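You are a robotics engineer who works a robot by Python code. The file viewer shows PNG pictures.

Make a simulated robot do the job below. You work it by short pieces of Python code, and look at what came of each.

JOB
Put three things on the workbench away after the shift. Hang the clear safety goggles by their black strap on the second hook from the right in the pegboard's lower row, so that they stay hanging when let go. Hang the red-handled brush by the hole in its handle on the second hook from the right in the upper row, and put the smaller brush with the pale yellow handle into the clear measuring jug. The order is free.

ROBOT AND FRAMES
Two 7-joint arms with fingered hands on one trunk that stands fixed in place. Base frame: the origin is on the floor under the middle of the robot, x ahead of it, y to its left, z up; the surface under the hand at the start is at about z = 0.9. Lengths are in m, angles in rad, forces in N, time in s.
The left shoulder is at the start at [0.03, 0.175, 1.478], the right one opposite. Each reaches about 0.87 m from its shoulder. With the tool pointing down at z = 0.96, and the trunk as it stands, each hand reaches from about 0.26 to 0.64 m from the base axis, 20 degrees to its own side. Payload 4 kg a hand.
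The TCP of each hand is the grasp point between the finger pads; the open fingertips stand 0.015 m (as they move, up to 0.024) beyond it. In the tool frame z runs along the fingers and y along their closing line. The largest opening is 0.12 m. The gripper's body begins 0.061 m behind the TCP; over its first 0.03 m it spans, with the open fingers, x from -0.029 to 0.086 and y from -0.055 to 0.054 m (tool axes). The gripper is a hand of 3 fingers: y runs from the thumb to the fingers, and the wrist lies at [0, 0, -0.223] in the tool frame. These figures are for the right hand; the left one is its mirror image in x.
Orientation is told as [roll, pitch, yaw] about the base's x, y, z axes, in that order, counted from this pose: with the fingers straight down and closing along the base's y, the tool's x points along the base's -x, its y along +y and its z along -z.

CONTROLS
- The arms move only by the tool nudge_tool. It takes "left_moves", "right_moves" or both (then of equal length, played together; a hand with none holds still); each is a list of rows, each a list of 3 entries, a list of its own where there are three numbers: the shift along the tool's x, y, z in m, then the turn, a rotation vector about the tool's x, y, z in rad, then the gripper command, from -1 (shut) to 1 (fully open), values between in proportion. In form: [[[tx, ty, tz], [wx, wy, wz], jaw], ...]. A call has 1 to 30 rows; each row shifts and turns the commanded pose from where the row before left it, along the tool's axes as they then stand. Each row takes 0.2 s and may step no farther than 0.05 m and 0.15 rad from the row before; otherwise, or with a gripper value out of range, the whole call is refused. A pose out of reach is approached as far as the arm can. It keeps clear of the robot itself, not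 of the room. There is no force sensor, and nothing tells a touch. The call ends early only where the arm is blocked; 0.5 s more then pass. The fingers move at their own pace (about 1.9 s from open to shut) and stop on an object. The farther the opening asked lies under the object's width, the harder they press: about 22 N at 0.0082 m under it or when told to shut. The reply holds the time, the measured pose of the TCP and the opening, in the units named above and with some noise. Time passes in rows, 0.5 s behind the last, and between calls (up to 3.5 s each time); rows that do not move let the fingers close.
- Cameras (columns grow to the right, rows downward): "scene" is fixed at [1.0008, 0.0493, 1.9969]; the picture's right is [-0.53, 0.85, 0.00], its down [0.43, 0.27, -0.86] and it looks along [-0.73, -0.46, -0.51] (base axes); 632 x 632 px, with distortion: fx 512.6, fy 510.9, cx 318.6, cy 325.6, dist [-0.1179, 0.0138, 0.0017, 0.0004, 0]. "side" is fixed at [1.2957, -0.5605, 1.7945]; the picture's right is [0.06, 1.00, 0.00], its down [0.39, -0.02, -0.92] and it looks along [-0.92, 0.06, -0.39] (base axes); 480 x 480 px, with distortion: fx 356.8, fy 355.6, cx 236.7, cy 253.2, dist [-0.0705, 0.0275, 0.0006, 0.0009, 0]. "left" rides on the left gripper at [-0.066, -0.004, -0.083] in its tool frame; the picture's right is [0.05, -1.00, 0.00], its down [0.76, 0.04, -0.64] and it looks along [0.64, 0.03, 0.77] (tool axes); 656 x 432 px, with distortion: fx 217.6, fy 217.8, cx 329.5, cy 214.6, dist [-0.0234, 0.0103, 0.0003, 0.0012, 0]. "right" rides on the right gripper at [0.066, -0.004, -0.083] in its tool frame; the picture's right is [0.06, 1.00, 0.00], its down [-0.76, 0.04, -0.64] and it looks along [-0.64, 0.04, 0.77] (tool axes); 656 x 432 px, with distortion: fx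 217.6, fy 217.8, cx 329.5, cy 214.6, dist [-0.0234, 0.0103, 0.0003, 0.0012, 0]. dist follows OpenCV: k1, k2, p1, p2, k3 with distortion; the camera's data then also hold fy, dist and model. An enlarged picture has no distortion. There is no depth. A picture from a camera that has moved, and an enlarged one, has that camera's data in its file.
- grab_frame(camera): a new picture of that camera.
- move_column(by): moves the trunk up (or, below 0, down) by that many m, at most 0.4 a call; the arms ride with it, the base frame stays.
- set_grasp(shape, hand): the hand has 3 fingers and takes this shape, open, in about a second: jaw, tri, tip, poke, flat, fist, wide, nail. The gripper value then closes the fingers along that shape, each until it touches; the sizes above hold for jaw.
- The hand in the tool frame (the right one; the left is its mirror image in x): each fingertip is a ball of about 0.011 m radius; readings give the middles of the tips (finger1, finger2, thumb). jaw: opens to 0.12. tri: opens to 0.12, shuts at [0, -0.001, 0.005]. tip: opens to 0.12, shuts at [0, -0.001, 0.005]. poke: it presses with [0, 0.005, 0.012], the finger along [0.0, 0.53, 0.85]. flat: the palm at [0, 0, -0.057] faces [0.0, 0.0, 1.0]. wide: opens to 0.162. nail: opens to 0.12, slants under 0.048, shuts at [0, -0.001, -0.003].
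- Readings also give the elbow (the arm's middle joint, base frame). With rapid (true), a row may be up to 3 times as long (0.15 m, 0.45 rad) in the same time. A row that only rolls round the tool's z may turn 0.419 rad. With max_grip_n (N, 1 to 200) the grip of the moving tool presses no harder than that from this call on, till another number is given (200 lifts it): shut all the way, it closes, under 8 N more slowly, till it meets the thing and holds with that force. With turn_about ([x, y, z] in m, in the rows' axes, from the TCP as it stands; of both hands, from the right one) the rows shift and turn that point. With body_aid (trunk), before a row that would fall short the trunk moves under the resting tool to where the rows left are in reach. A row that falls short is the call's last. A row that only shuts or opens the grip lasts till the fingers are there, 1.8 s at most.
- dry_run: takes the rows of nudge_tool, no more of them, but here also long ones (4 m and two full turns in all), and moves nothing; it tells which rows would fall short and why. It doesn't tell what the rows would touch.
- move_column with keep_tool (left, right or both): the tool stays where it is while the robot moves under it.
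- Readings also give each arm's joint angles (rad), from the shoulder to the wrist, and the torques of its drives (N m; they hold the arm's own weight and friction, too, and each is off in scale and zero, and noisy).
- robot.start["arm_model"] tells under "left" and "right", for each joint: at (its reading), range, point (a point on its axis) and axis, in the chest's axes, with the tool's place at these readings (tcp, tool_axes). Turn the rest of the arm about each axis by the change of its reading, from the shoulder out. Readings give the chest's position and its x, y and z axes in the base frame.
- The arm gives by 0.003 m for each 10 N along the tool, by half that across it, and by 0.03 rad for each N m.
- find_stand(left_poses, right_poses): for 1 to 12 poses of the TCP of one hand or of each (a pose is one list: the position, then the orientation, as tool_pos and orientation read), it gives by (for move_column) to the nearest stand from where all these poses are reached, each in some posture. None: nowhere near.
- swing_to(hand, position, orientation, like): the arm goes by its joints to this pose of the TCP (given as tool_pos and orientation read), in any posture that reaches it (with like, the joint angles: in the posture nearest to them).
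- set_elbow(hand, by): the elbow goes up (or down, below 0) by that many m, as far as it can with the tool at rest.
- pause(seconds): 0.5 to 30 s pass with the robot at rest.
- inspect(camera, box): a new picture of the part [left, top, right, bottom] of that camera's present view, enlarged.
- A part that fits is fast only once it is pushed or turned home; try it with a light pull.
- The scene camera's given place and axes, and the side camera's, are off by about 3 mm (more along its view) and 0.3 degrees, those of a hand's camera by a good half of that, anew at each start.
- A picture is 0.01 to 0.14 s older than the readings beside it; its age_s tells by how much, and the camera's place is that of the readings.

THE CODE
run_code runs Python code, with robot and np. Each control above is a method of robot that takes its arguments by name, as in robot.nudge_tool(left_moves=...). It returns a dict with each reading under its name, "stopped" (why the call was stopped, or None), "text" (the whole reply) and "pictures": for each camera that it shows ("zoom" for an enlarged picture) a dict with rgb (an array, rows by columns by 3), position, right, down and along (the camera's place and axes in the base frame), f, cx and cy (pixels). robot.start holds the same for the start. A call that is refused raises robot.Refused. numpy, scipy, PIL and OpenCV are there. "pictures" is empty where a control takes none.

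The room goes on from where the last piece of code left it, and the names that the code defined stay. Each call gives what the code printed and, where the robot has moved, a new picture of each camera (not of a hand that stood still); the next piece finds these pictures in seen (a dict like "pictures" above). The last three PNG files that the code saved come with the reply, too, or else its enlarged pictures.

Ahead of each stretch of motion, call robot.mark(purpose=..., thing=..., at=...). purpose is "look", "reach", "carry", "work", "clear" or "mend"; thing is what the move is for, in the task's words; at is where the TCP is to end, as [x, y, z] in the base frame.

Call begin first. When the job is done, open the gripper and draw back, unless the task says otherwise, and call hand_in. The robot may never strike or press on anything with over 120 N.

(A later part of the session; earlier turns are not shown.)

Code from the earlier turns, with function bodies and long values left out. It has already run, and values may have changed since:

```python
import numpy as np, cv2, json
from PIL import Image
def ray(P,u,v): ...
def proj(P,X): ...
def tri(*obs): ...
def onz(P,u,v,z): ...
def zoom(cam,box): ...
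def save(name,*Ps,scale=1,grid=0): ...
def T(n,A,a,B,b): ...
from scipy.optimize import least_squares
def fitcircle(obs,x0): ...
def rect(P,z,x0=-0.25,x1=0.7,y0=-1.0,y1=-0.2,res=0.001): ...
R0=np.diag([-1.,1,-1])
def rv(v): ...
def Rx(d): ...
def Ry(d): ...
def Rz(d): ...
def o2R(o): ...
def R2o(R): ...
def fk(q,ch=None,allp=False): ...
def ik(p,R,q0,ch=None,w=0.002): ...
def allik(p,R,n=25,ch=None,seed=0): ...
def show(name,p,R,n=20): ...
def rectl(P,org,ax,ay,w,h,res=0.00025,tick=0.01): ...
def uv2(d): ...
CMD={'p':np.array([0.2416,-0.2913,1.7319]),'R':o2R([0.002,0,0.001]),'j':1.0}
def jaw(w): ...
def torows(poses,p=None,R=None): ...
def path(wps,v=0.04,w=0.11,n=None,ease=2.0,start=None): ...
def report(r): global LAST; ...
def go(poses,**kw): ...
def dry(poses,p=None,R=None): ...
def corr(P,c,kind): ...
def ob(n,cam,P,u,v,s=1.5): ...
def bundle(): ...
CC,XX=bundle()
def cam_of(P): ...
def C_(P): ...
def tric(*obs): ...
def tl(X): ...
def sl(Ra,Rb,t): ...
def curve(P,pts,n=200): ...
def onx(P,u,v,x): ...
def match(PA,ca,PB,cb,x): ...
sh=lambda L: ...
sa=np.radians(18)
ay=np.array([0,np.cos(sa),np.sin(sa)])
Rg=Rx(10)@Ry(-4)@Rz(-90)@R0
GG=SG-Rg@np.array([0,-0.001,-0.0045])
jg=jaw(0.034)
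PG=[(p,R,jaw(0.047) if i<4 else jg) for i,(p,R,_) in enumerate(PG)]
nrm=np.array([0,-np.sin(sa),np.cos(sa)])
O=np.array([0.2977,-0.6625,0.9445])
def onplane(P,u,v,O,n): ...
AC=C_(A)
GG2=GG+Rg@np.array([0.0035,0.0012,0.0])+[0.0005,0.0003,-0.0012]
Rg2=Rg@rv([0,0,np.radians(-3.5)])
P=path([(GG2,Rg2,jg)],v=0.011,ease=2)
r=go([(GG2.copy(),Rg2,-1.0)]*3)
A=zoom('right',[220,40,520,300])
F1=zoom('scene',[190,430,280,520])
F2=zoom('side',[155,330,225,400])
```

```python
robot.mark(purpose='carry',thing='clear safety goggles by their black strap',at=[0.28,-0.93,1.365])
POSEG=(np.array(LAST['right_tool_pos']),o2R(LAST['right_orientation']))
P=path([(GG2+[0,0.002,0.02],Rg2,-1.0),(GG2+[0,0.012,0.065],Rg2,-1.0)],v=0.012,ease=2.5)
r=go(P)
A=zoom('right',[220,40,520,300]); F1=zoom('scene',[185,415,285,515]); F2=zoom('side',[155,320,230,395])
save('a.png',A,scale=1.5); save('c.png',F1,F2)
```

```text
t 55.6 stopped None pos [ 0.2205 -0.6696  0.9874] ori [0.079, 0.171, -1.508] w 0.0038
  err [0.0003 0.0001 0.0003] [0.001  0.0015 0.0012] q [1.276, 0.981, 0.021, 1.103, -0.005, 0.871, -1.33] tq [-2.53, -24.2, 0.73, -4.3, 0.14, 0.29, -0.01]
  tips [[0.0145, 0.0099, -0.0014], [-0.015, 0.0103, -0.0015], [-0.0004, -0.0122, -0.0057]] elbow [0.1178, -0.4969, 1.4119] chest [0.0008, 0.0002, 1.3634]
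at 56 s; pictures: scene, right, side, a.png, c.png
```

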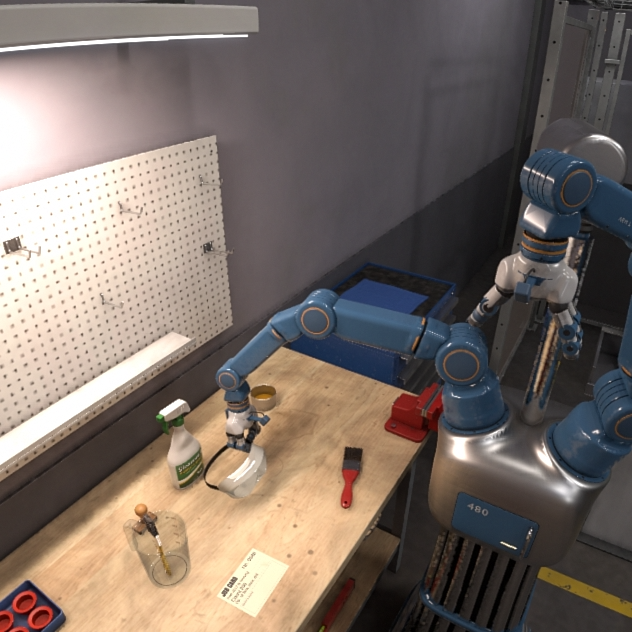

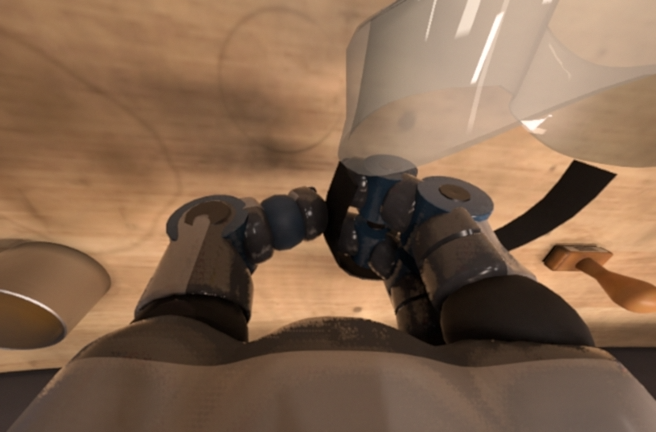

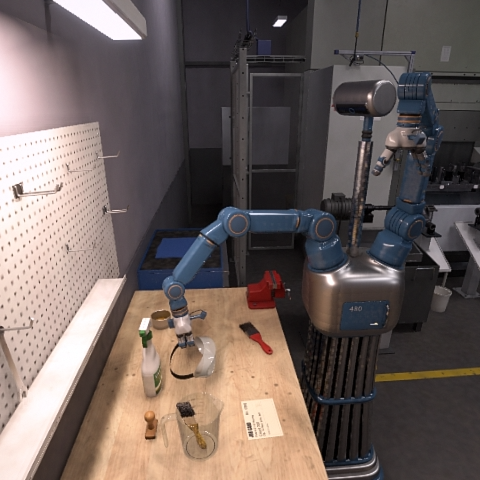

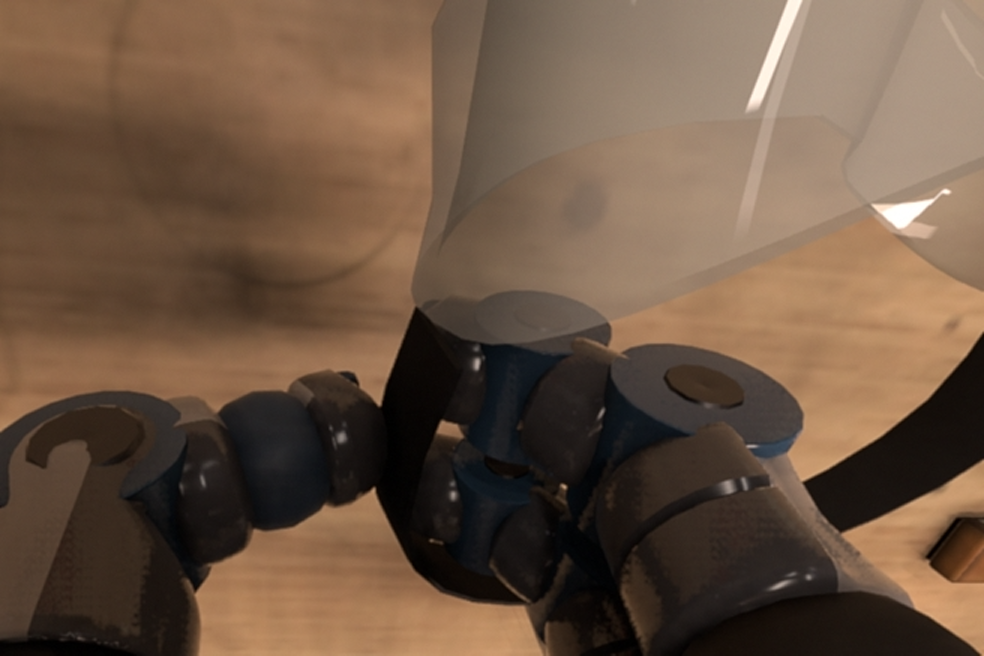

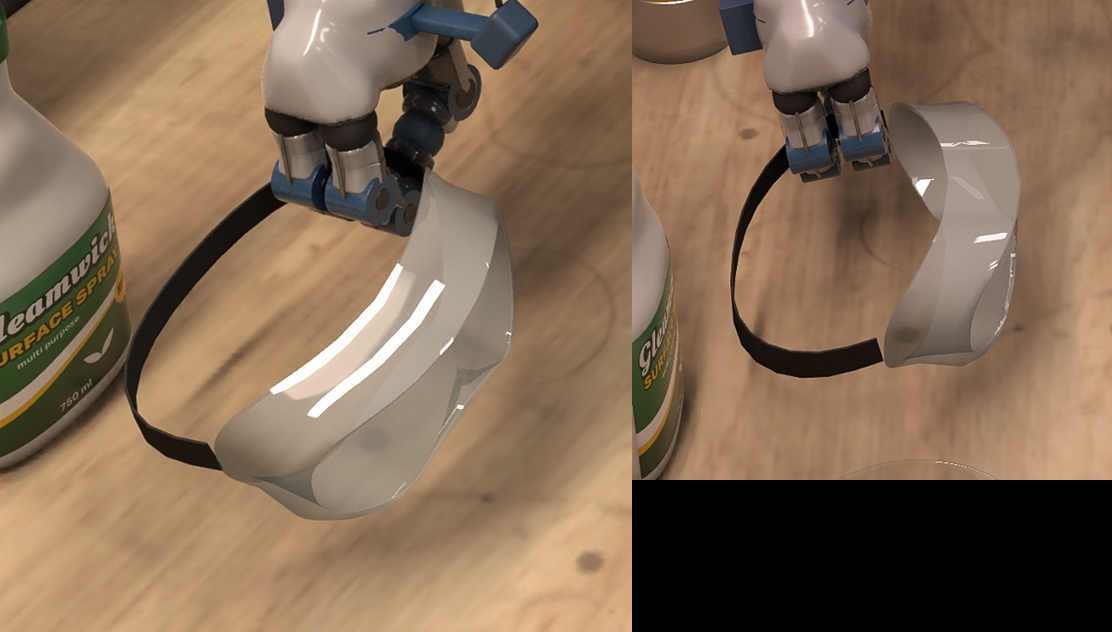

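```python
pt=np.array(LAST['right_tool_pos']); Rt=o2R(LAST['right_orientation'])
for n,o in [('near top',[(F1,207,444),(F2,876-632,339)]),('near bot',[(F1,222,470),(F2,884-632,361)]),('far top',[(F1,424,172),(A,417/1.5,306/1.5)])]:
    X,e=tric(*o); print(n,X,tl(X),e)
print('before: near top',(POSEG[1].T@(np.array([0.375,-0.6637,0.945])-POSEG[0])).round(4))
A3=zoom('right',[220,40,520,300]); print(np.abs(A3['rgb'].astype(float)-A['rgb']).mean())
G1=robot.grab_frame(camera='right')['pictures']['right']
save('a.png',G1,scale=2)
```

```text
near top [ 0.3746 -0.6472  0.9771] [0.0107 0.1537 0.0245] [0.0001, 0.0001]
near bot [ 0.3712 -0.6441  0.9595] [0.011  0.1491 0.0421] [0.0004, 0.0004]
far top [ 0.2216 -0.6466  1.0053] [ 0.0256  0.0036 -0.0135] [0.004, 0.004]
before: near top [ 0.014   0.1561 -0.0073]
6.920592175029301
at 56 s; pictures: a.png
```

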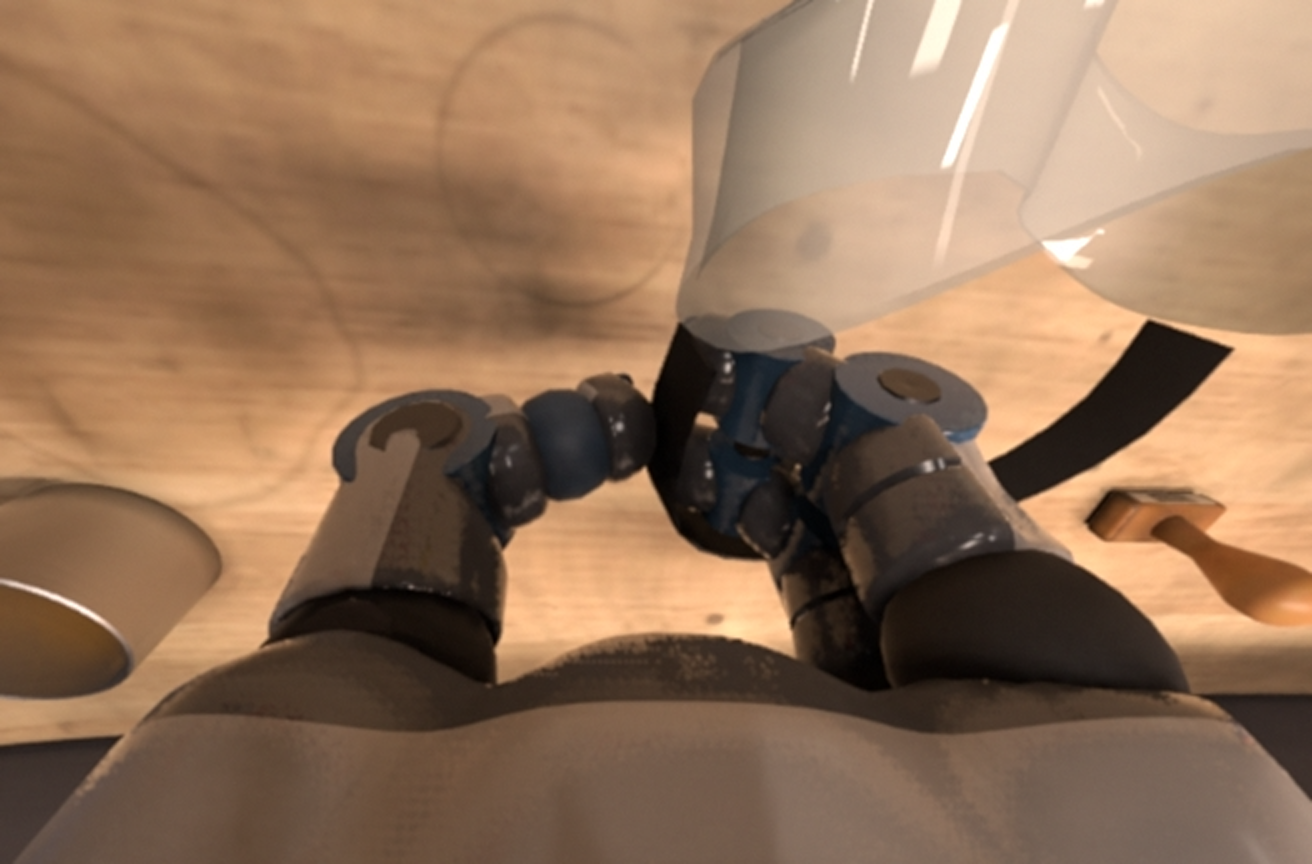

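```python
# goggles sample points (base frame as they lay), then into the tool frame
loop=[(-0.078,0),(-0.081,-0.02),(-0.080,-0.04),(-0.068,-0.063),(-0.048,-0.077),(-0.025,-0.084),(0,-0.086)]
loop=loop+[(-x,y) for x,y in loop[::-1][1:]]
LP=np.array([O+[x,0,0]+y*ay-0.0093*nrm for x,y in loop])
BODY=np.array([[0.2977+x,y,z] for x,y in [(-0.076,-0.66),(-0.073,-0.62),(-0.04,-0.59),(0,-0.578),(0.04,-0.59),(0.073,-0.62),(0.076,-0.66),(0,-0.627)] for z in (0.903,0.972)])
def gog_tool(X,d): return ((X-POSEG[0])@POSEG[1]-[0,0,-0.004])@rv([np.radians(d),0,0]).T+[0,0,-0.004]
print(gog_tool(np.array([[0.375,-0.6637,0.945]]),11.7))
D=10.0
LT=gog_tool(LP,D); BT=gog_tool(BODY,D)
Rh=Rx(-106)@POSEG[1]@rv([np.radians(D),0,0]).T; print(Rh.round(3))
HL=np.array([0.360,-0.925,1.4185])
def hangp(dx,y,dz): return np.array([HL[0]+dx,y,HL[2]+dz])-Rh@LT[6]
PRE=hangp(-0.008,-0.845,0.047); print(PRE,hangp(-0.008,-0.925,0.047),hangp(0,-0.925,0.005))
def boxd(X,lo,hi): return np.linalg.norm(np.maximum(0,np.maximum(np.array(lo)-X,X-np.array(hi))),axis=1).min()
R1_=CMD['R']; p0=CMD['p']
PH=path([([0.225,-0.655,1.12],sl(R1_,Rh,0.22),-1),([0.245,-0.68,1.30],sl(R1_,Rh,0.68),-1),([0.265,-0.77,1.395],sl(R1_,Rh,0.96),-1),(PRE,Rh,-1)],v=0.034,w=0.11,ease=2.5)
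for p,R,_ in PH:
    X=p+np.vstack([LT,BT,[[0.09,0,-0.09],[0,0.06,-0.03],[0,-0.06,-0.03]]])@R.T
    print(p.round(3),'bottle %.3f shelf %.3f'%(boxd(X,[0.31,-0.812,0.9],[0.42,-0.762,1.17]),boxd(X,[0.16,-0.98,1.21],[0.9,-0.875,1.24])))
r=dry(PH+[(hangp(-0.008,-0.925,0.047),Rh,-1),(hangp(0,-0.925,0.0),Rh,-1)])
```

```text
[[0.01402651 0.15357771 0.02439195]]
[[-0.06   0.968  0.243]
 [-0.108  0.236 -0.966]
 [-0.992 -0.084  0.09 ]]
[ 0.27588723 -0.84767005  1.40599191] [ 0.27588723 -0.92767005  1.40599191] [ 0.28388723 -0.92767005  1.36399191]
[ 0.22  -0.669  0.994] bottle 0.040 shelf 0.274
[ 0.221 -0.666  1.013] bottle 0.042 shelf 0.263
[ 0.222 -0.661  1.045] bottle 0.045 shelf 0.236
[ 0.223 -0.657  1.077] bottle 0.047 shelf 0.212
[ 0.224 -0.655  1.109] bottle 0.049 shelf 0.191
[ 0.226 -0.655  1.136] bottle 0.049 shelf 0.176
[ 0.228 -0.656  1.161] bottle 0.049 shelf 0.166
[ 0.23  -0.658  1.185] bottle 0.058 shelf 0.162
[ 0.232 -0.661  1.207] bottle 0.076 shelf 0.162
[ 0.235 -0.664  1.229] bottle 0.094 shelf 0.163
[ 0.238 -0.668  1.25 ] bottle 0.093 shelf 0.168
[ 0.241 -0.672  1.27 ] bottle 0.098 shelf 0.176
[ 0.244 -0.678  1.291] bottle 0.095 shelf 0.183
[ 0.247 -0.684  1.312] bottle 0.088 shelf 0.177
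[ 0.251 -0.697  1.335] bottle 0.080 shelf 0.165
[ 0.255 -0.716  1.358] bottle 0.085 shelf 0.142
[ 0.259 -0.738  1.378] bottle 0.103 shelf 0.114
[ 0.263 -0.761  1.392] bottle 0.113 shelf 0.091
[ 0.268 -0.79   1.4  ] bottle 0.116 shelf 0.074
[ 0.273 -0.822  1.405] bottle 0.120 shelf 0.068
[ 0.275 -0.841  1.406] bottle 0.122 shelf 0.070
[ 0.276 -0.848  1.406] bottle 0.122 shelf 0.068
24 every row is in reach
right fingertips at the last pose, as now bent (base frame): [[0.292, -0.926, 1.344], [0.294, -0.922, 1.374], [0.27, -0.925, 1.361]]
at 56 s; pictures: scene, side
```

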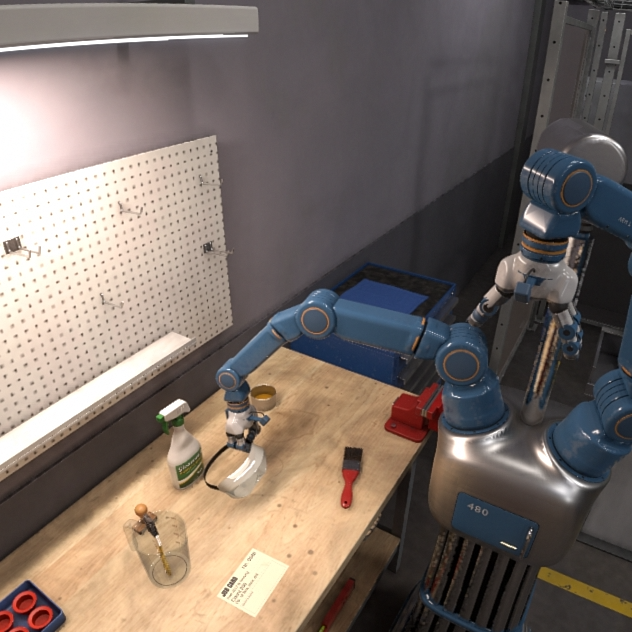

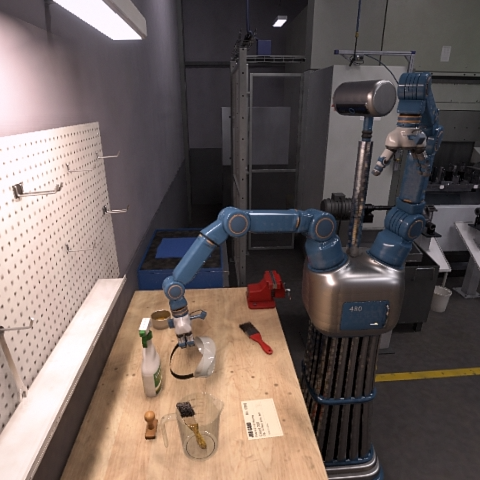

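```python
r=go(PH)
A=zoom('right',[250,60,656,330]); F1=zoom('scene',[70,250,210,390]); F2=zoom('side',[50,205,170,325])
def overlay(P,X,col=(0,255,0)):
    im=np.ascontiguousarray(P['rgb']).copy()
    for u,v in proj(C_(P),X): 
        if abs(u)<5000 and abs(v)<5000: cv2.circle(im,(int(round(u)),int(round(v))),2,col,-1)
    return im
pt=np.array(LAST['right_tool_pos']); Rt=o2R(LAST['right_orientation'])
X=np.vstack([pt+LT@Rt.T,XX['lt'],XX['lr']])
save('a.png',overlay(A,X),scale=1.5); save('c.png',overlay(F1,X),overlay(F2,X))
```

```text
t 60.5 stopped None pos [ 0.2743 -0.8471  1.4062] ori [-2.375, -1.452, 1.05] w 0.003
  err [-0.0016  0.0006  0.0002] [ 0.0049 -0.0006  0.0027] q [0.314, 0.937, -1.456, 1.607, 0.176, -0.759, -0.895] tq [-4.25, -18.13, -4.71, -3.36, 0.45, -0.85, 0.01]
  tips [[0.0156, 0.0093, -0.0016], [-0.0138, 0.0109, -0.0014], [-0.0004, -0.0122, -0.0057]] elbow [0.2783, -0.3539, 1.5067] chest [0.0008, 0.0002, 1.3634]
at 61 s; pictures: scene, right, side, a.png, c.png
```

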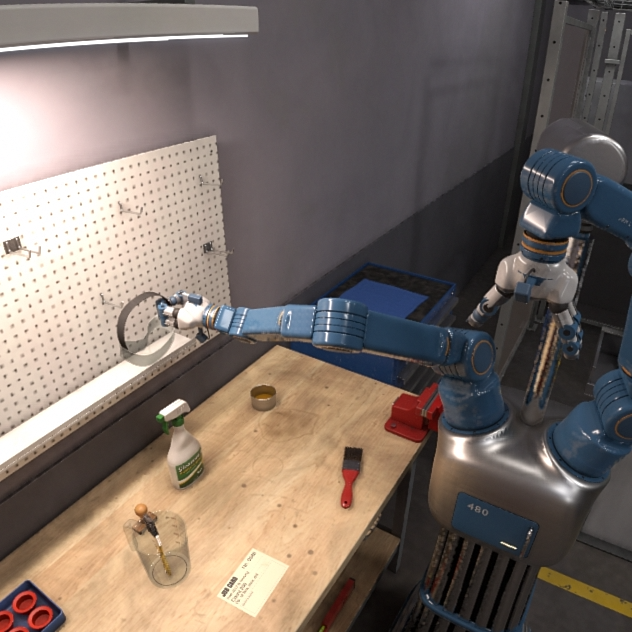

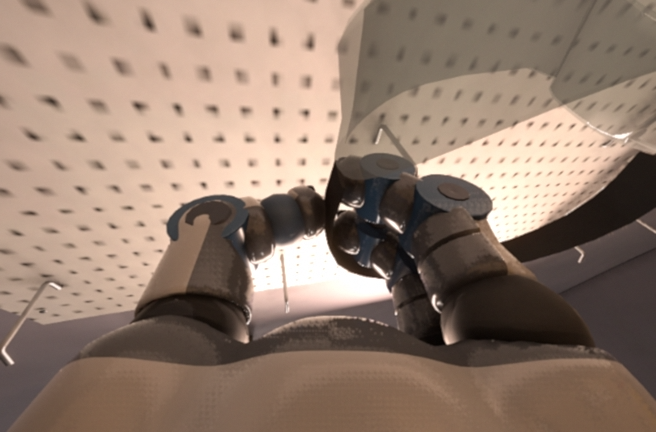

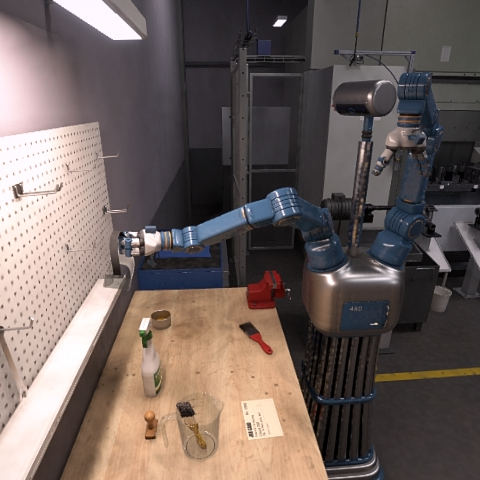

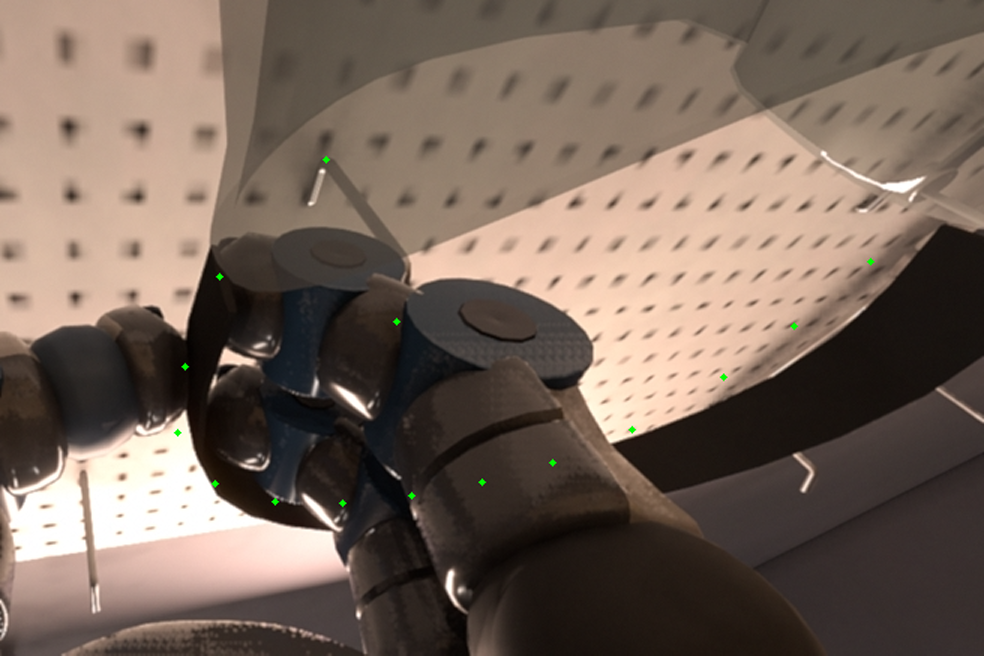

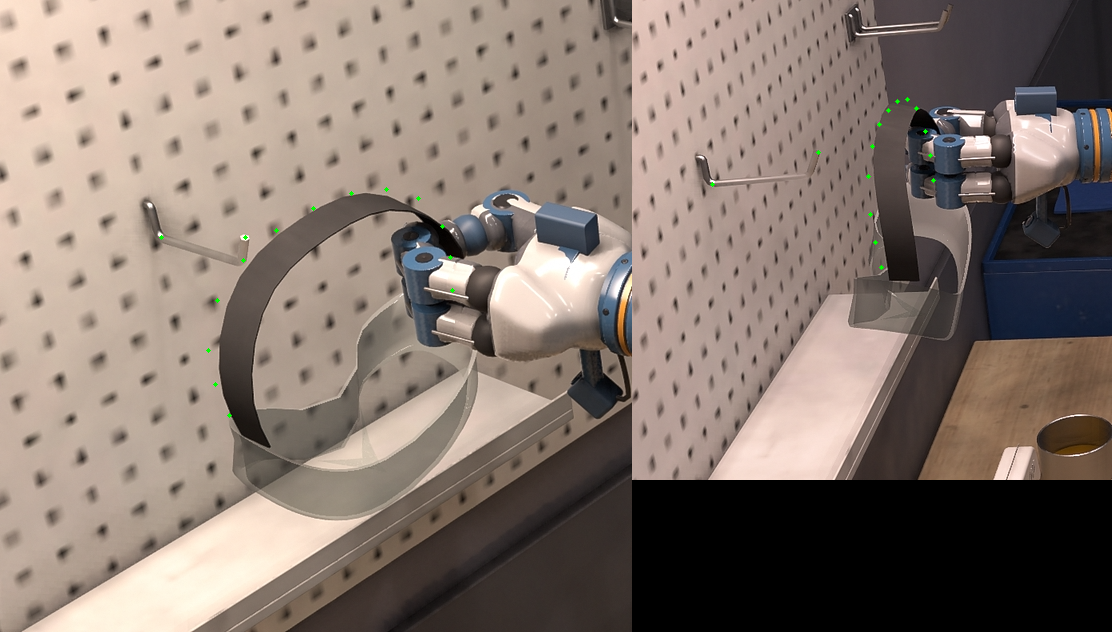

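```python
e1,_=tric((F1,236,433),(F2,887-632,281)); e2,_=tric((F1,271,447),(F2,919-632,280)); print(e1,e2,_)
m=tl((e1+e2)/2); print('near end in tool',m,'model',LT[-1].round(4))
def gog_tool2(X,w): return ((X-POSEG[0])@POSEG[1]-[0,0,-0.004])@rv(w).T+[0,0,-0.004]
ends=np.array([[0.375,-0.6602,0.9268],[0.375,-0.6637,0.945]])
s=least_squares(lambda w:np.r_[(gog_tool2(ends,w)-np.array([tl(e1),tl(e2)])).ravel(),0.02*w[1]],[0,0,0]); print(np.degrees(s.x),s.fun.round(4))
LT=gog_tool2(LP,s.x); BT=gog_tool2(BODY,s.x); WG=s.x
X=np.vstack([pt+LT@Rt.T,XX['lt'],XX['lr']])
HA=zoom('right',[262,240,312,320]); HB=zoom('right',[355,110,425,180])
print(proj(C_(HA),[XX['ut'],XX['ur']]),proj(C_(HB),[XX['lr']])+[656,0])
save('a.png',HA,HB); save('c.png',overlay(F1,X),overlay(F2,X))
```

```text
[ 0.4282 -0.8385  1.3691] [ 0.4237 -0.818   1.3661] [0.0007, 0.0007]
near end in tool [0.0274 0.1544 0.0158] model [0.0164 0.1528 0.0296]
[ 4.84498829 -1.53816731 -4.93304139] [ 0.0001 -0.0028 -0.0017 -0.0007 -0.0007  0.0011 -0.0005]
[[331.6963546  382.10933146]
 [304.26887119  78.53422756]] [[937.37101339  94.36856186]]
at 61 s; pictures: a.png, c.png
```

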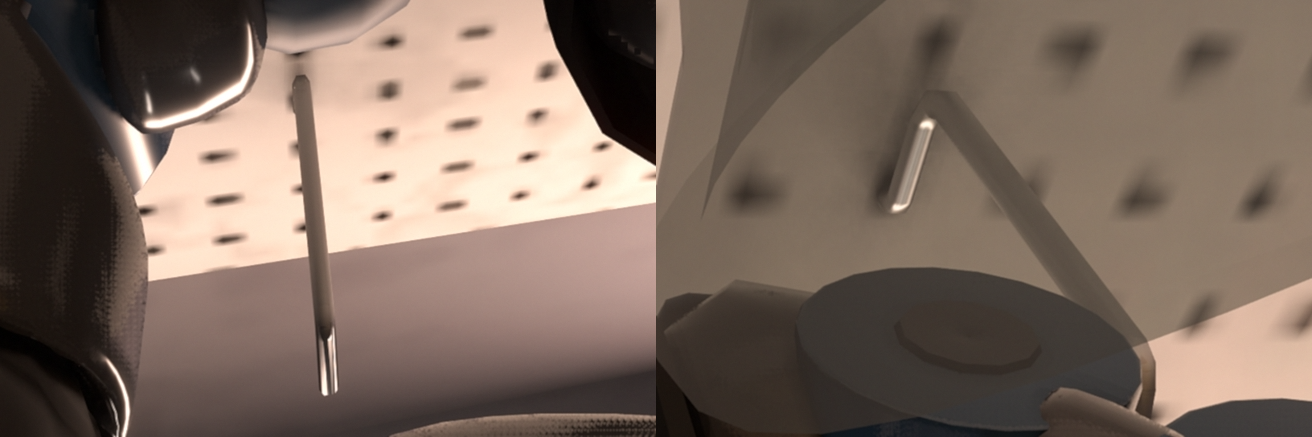

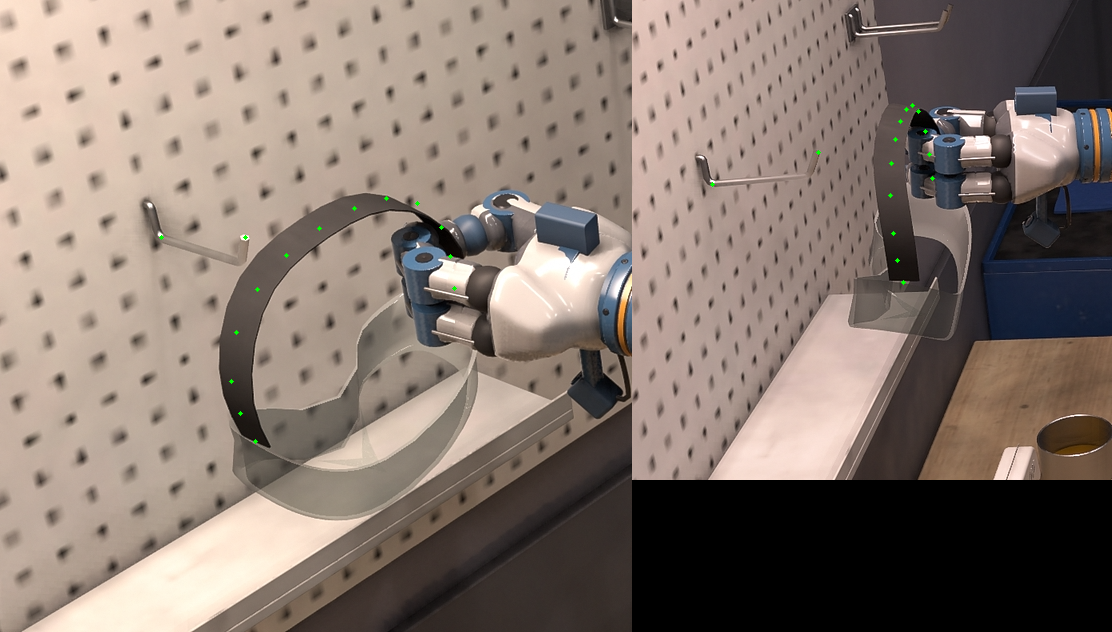

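```python
ob('ur','right',HA,301,84,4); ob('ut','right',HA,329,388,5); ob('lr','right',HB,937-656,104,5)
Rh=Rx(-107)@POSEG[1]@rv(WG).T; print(Rh.round(3))
print('apex now',pt+Rt@LT[6])
HL=np.array([0.360,-0.925,1.419])
W1=hangp(-0.005,-0.885,0.043); W2=hangp(-0.004,-0.920,0.039); W3=hangp(-0.001,-0.924,0.02); W4=hangp(0,-0.924,0.0035)
robot.mark(purpose='carry',thing='clear safety goggles by their black strap',at=W4.round(4).tolist())
P=path([(W1,Rh,-1),(W2,Rh,-1),(W3,Rh,-1),(W4,Rh,-1)],v=0.011,w=0.04,ease=2)
hook=np.vstack([np.linspace(XX['lr'],[0.36,-0.903,1.4205],20),np.linspace([0.36,-0.903,1.4205],XX['lt'],8)])
fing=np.array([[x,y,z] for x in (-0.015,0.015) for y,z in [(0.011,-0.002),(0.03,-0.011),(0.048,-0.03),(0.04,-0.055)]])
dl=curve(None,LT,60)
for p,R,_ in P:
    d=lambda T:np.linalg.norm((p+T@R.T)[:,None]-hook[None],axis=2).min()
    print(p.round(3),'loop %.3f fingers %.3f body-board %.3f'%(d(dl),d(fing)-0.017,(p+BT@R.T)[:,1].min()+0.977))
r=go(P)
A=zoom('right',[250,60,656,330]); F1=zoom('scene',[60,255,190,385]); F2=zoom('side',[45,215,155,325])
pt=np.array(LAST['right_tool_pos']); Rt=o2R(LAST['right_orientation'])
save('a.png',A,scale=1.5); save('c.png',F1,F2)
```

```text
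[[ 0.023  0.988  0.155]
 [-0.089  0.156 -0.984]
 [-0.996  0.008  0.091]]
apex now [ 0.35517342 -0.83591735  1.45852439]
[ 0.276 -0.85   1.406] loop 0.059 fingers 0.071 body-board 0.081
[ 0.277 -0.858  1.405] loop 0.051 fingers 0.064 body-board 0.073
[ 0.277 -0.868  1.404] loop 0.041 fingers 0.057 body-board 0.061
[ 0.278 -0.878  1.403] loop 0.032 fingers 0.050 body-board 0.050
[ 0.279 -0.889  1.403] loop 0.026 fingers 0.045 body-board 0.039
[ 0.279 -0.899  1.402] loop 0.023 fingers 0.039 body-board 0.028
[ 0.279 -0.909  1.401] loop 0.025 fingers 0.033 body-board 0.018
[ 0.279 -0.919  1.4  ] loop 0.030 fingers 0.028 body-board 0.008
[ 0.28  -0.926  1.394] loop 0.031 fingers 0.026 body-board 0.001
[ 0.282 -0.928  1.383] loop 0.024 fingers 0.028 body-board -0.000
[ 0.283 -0.928  1.373] loop 0.014 fingers 0.034 body-board -0.001
[ 0.283 -0.928  1.366] loop 0.006 fingers 0.039 body-board -0.001
[ 0.284 -0.928  1.363] loop 0.004 fingers 0.041 body-board -0.001
t 63.5 stopped None pos [ 0.2829 -0.9281  1.3638] ori [3.024, -1.477, 1.847] w 0.003
  err [-0.0006 -0.0003  0.0008] [-0.0013 -0.0028  0.0021] q [0.6, 1.126, -1.395, 1.145, 0.476, -0.508, -0.925] tq [-4.1, -22.21, -4.29, -2.53, 0.25, -0.78, -0.01]
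  tips [[0.015, 0.0096, -0.0013], [-0.0156, 0.0099, -0.002], [-0.0004, -0.0122, -0.0057]] elbow [0.2592, -0.4114, 1.425] chest [0.0009, 0.0004, 1.3634]
at 64 s; pictures: scene, right, side, a.png, c.png
```

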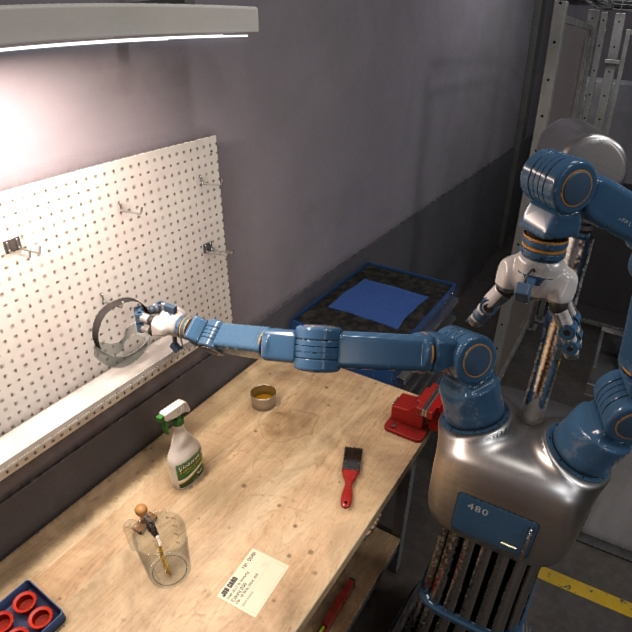

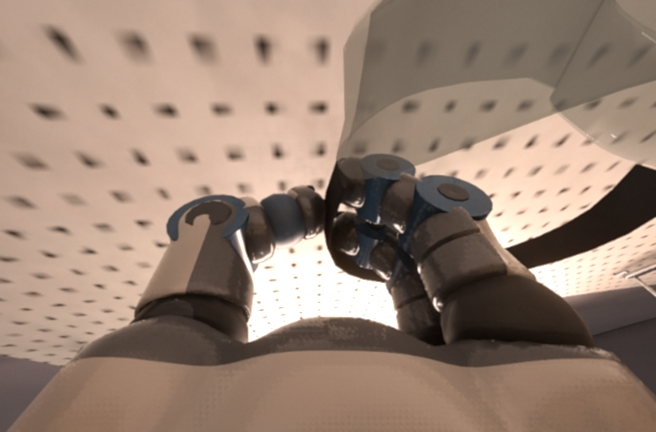

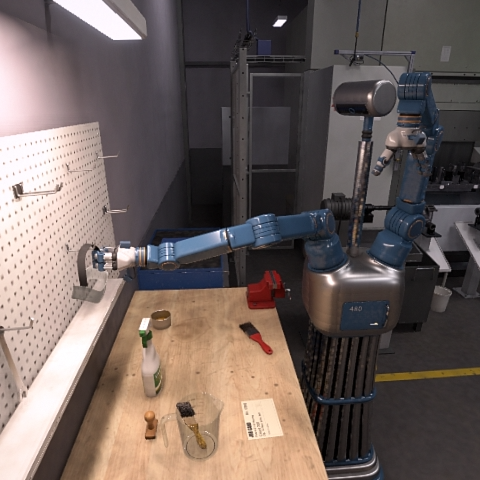

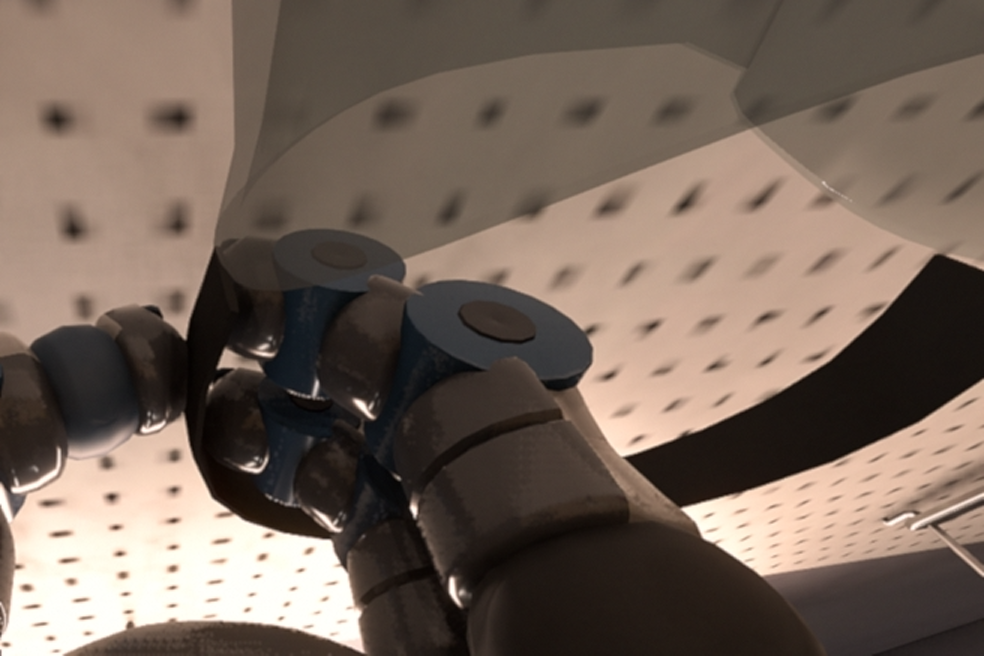

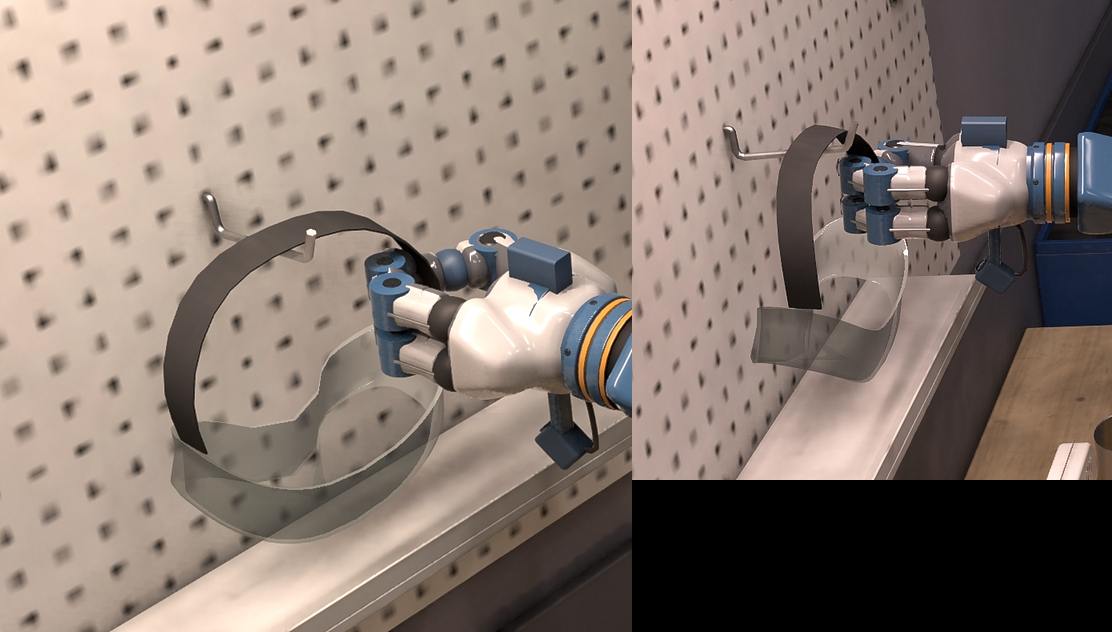

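```python
F1=zoom('scene',[90,280,150,340]); F2=zoom('side',[60,230,105,275])
X=np.vstack([pt+LT@Rt.T,XX['lt'],XX['lr']])
save('c.png',overlay(F1,X),overlay(F2,X))
```

```text
at 64 s; pictures: c.png
```

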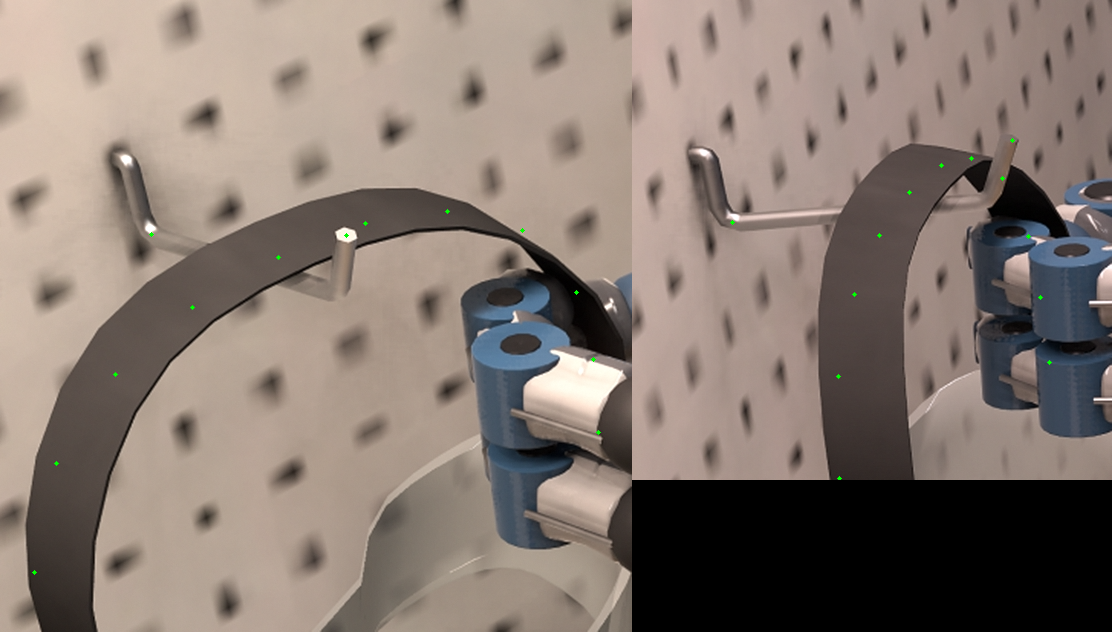

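```python
p0=CMD['p'].copy(); R_=CMD['R']
pb=p0-0.075*R_[:,2]+[-0.005,0,0.006]
robot.mark(purpose='clear',thing='clear safety goggles',at=pb.round(4).tolist())
r=go([(p0,R_,jaw(0.030))]*2)
P=path([(pb,R_,0)],v=0.018,ease=2)
P=[(p,R,jaw(0.030) if i<3 else jaw(0.054)) for i,(p,R,_) in enumerate(P)]
r=go(P)
F1=zoom('scene',[60,255,190,385]); F2=zoom('side',[45,215,155,325])
save('c.png',F1,F2)
```

```text
t 65.1 stopped None pos [ 0.2829 -0.9281  1.3637] ori [3.016, -1.477, 1.856] w 0.0311
  err [-0.0006 -0.0003  0.0007] [-0.0011 -0.0035  0.0032] q [0.6, 1.126, -1.393, 1.145, 0.476, -0.508, -0.923] tq [-3.95, -22.2, -4.47, -2.79, 0.26, -0.82, -0.04]
  tips [[0.0147, 0.0256, -0.0038], [-0.0159, 0.0251, -0.0044], [-0.0008, -0.027, -0.0053]] elbow [0.2592, -0.4114, 1.425] chest [0.0009, 0.0003, 1.3634]
t 66.9 stopped None pos [ 0.2665 -0.8536  1.3626] ori [3.013, -1.477, 1.858] w 0.0535
  err [-0.0004  0.0004  0.0005] [-0.001  -0.0038  0.0022] q [0.361, 1.052, -1.422, 1.576, 0.391, -0.73, -0.885] tq [-4.23, -17.67, -4.93, -2.68, 0.43, -0.81, -0.07]
  tips [[0.0151, 0.0372, -0.001], [-0.0162, 0.0373, -0.0009], [0.0002, -0.0393, -0.0032]] elbow [0.2888, -0.3592, 1.4646] chest [0.001, 0.0004, 1.3634]
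at 67 s; pictures: scene, right, side, c.png
```

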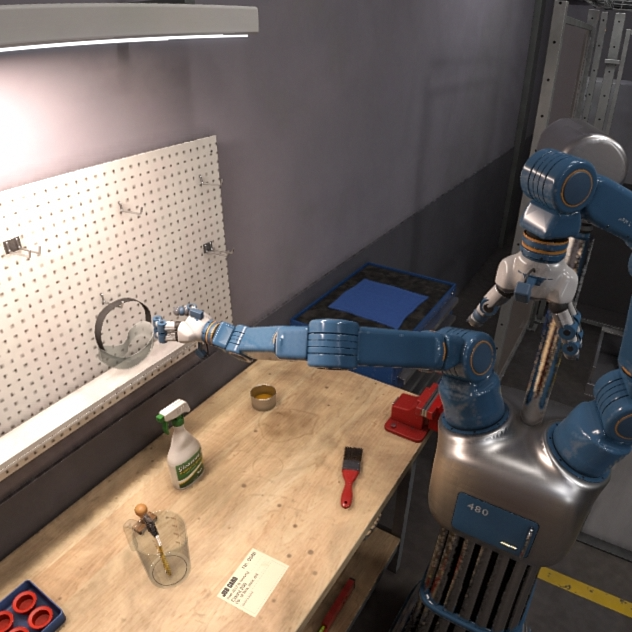

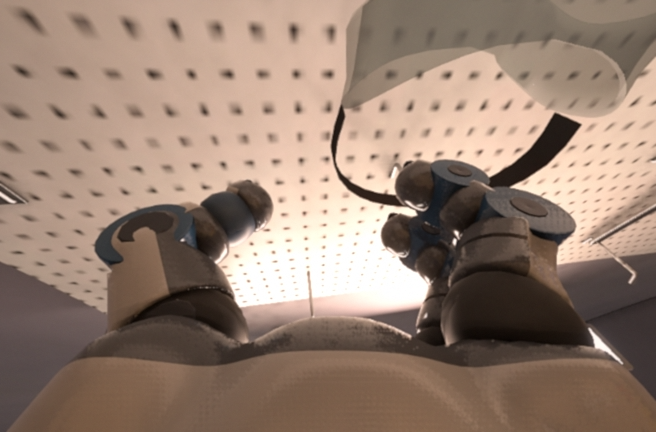

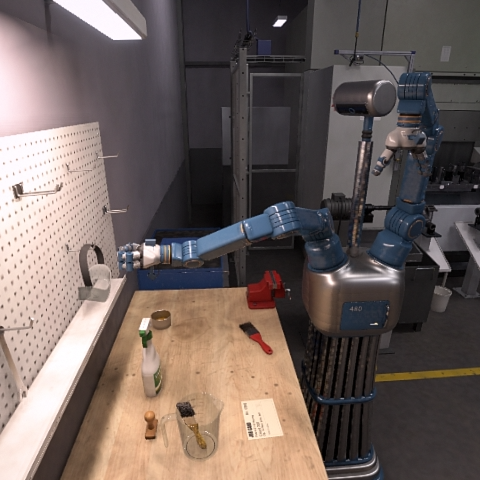

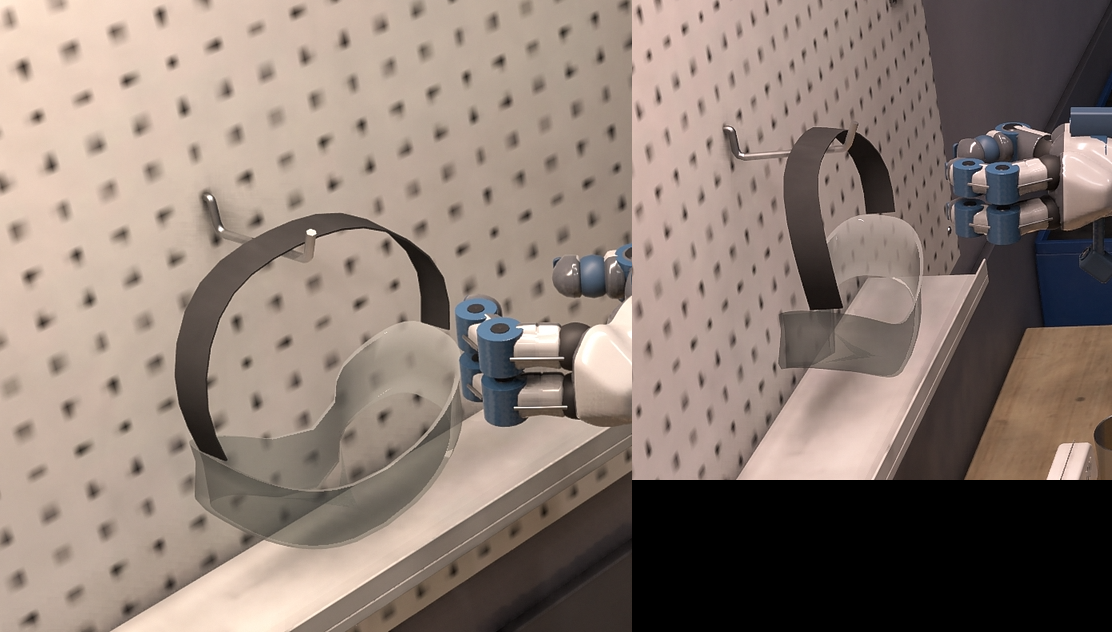

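```python
RH=np.array([0.1951,-0.3662,0.9148])
RBs2=zoom('scene',[315,440,387,512]); RBd2=zoom('side',[228,310,284,366])
a,b=uv2(22.6)
Image.fromarray(np.vstack([rectl(C_(P),RH,a,b,(-0.22,0.03),(-0.04,0.04),res=0.0002) for P in (RBs2,RBd2)])).save('a.png')
Rr=Rz(22.6)@R0
RG=RH-0.133*a+0.001*b; RG[2]=0.9076; print(RG)
jr=jaw(0.054); R_=CMD['R']
PR=path([([0.22,-0.70,1.30],sl(R_,Rr,0.25),jr),([0.11,-0.47,1.07],sl(R_,Rr,0.85),jr),(RG+[0,0,0.042],Rr,jr)],v=0.04,w=0.115,ease=2.5)
r=dry(PR+[(RG,Rr,jr)])
q=np.array(LAST['right_joint angles']); ch=np.array(LAST['chest position'])
for p,R,_ in PR: q,e=ik(p,R,q,ch); print(p.round(3),(p-0.223*R[:,2]).round(3),q.round(2),round(e,4))
```

```text
[ 0.07192875 -0.41638807  0.9076    ]
24 every row is in reach
right fingertips at the last pose, as now bent (base frame): [[0.043, -0.389, 0.909], [0.072, -0.377, 0.909], [0.086, -0.453, 0.911]]
[ 0.265 -0.847  1.36 ] [ 0.227 -0.628  1.342] [ 0.35  1.04 -1.42  1.61  0.35 -0.75 -0.88] 0.0
[ 0.259 -0.827  1.354] [ 0.212 -0.609  1.344] [ 0.31  1.01 -1.43  1.72  0.25 -0.82 -0.86] 0.0
[ 0.25  -0.794  1.342] [ 0.188 -0.58   1.346] [ 0.24  0.96 -1.45  1.88  0.09 -0.93 -0.85] 0.0
[ 0.241 -0.762  1.33 ] [ 0.166 -0.553  1.349] [ 0.2   0.93 -1.49  2.02 -0.05 -1.03 -0.86] 0.0
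[ 0.231 -0.733  1.317] [ 0.145 -0.53   1.352] [ 0.16  0.91 -1.52  2.13 -0.17 -1.12 -0.88] 0.0
[ 0.222 -0.706  1.303] [ 0.126 -0.511  1.354] [ 0.14  0.9  -1.56  2.22 -0.29 -1.19 -0.91] 0.0
[ 0.213 -0.682  1.289] [ 0.109 -0.496  1.356] [ 0.14  0.9  -1.59  2.29 -0.41 -1.26 -0.94] 0.0
[ 0.204 -0.659  1.274] [ 0.094 -0.484  1.358] [ 0.14  0.91 -1.62  2.34 -0.52 -1.32 -0.98] 0.0
[ 0.195 -0.638  1.258] [ 0.082 -0.474  1.359] [ 0.15  0.92 -1.65  2.38 -0.63 -1.37 -1.03] 0.0
[ 0.186 -0.617  1.242] [ 0.071 -0.466  1.359] [ 0.17  0.94 -1.67  2.42 -0.73 -1.41 -1.08] 0.0
[ 0.178 -0.598  1.225] [ 0.063 -0.46   1.358] [ 0.19  0.97 -1.68  2.44 -0.82 -1.45 -1.13] 0.0
[ 0.169 -0.579  1.207] [ 0.057 -0.455  1.355] [ 0.21  1.   -1.69  2.46 -0.91 -1.47 -1.19] 0.0
[ 0.16  -0.561  1.189] [ 0.053 -0.451  1.351] [ 0.23  1.03 -1.68  2.48 -0.98 -1.49 -1.25] 0.0
[ 0.151 -0.543  1.169] [ 0.051 -0.448  1.344] [ 0.25  1.07 -1.67  2.49 -1.03 -1.49 -1.32] 0.0
[ 0.142 -0.526  1.148] [ 0.05  -0.445  1.335] [ 0.27  1.12 -1.65  2.49 -1.08 -1.49 -1.38] 0.0
[ 0.133 -0.509  1.126] [ 0.052 -0.442  1.323] [ 0.29  1.18 -1.62  2.5  -1.11 -1.48 -1.43] 0.0
[ 0.123 -0.492  1.103] [ 0.054 -0.44   1.308] [ 0.3   1.24 -1.58  2.5  -1.12 -1.46 -1.49] 0.0
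[ 0.113 -0.475  1.078] [ 0.058 -0.436  1.291] [ 0.31  1.31 -1.54  2.49 -1.12 -1.44 -1.53] 0.0
[ 0.102 -0.457  1.048] [ 0.062 -0.431  1.266] [ 0.32  1.39 -1.47  2.48 -1.1  -1.4  -1.58] 0.0
[ 0.091 -0.442  1.013] [ 0.065 -0.426  1.234] [ 0.32  1.48 -1.39  2.45 -1.05 -1.36 -1.61] 0.0
[ 0.08  -0.427  0.978] [ 0.069 -0.421  1.201] [ 0.33  1.57 -1.31  2.41 -0.99 -1.31 -1.63] 0.0
[ 0.074 -0.419  0.957] [ 0.071 -0.417  1.18 ] [ 0.33  1.62 -1.26  2.37 -0.97 -1.28 -1.63] 0.0
[ 0.072 -0.416  0.95 ] [ 0.072 -0.416  1.173] [ 0.33  1.64 -1.25  2.36 -0.96 -1.26 -1.63] 0.0
at 67 s; pictures: scene, side, a.png
```

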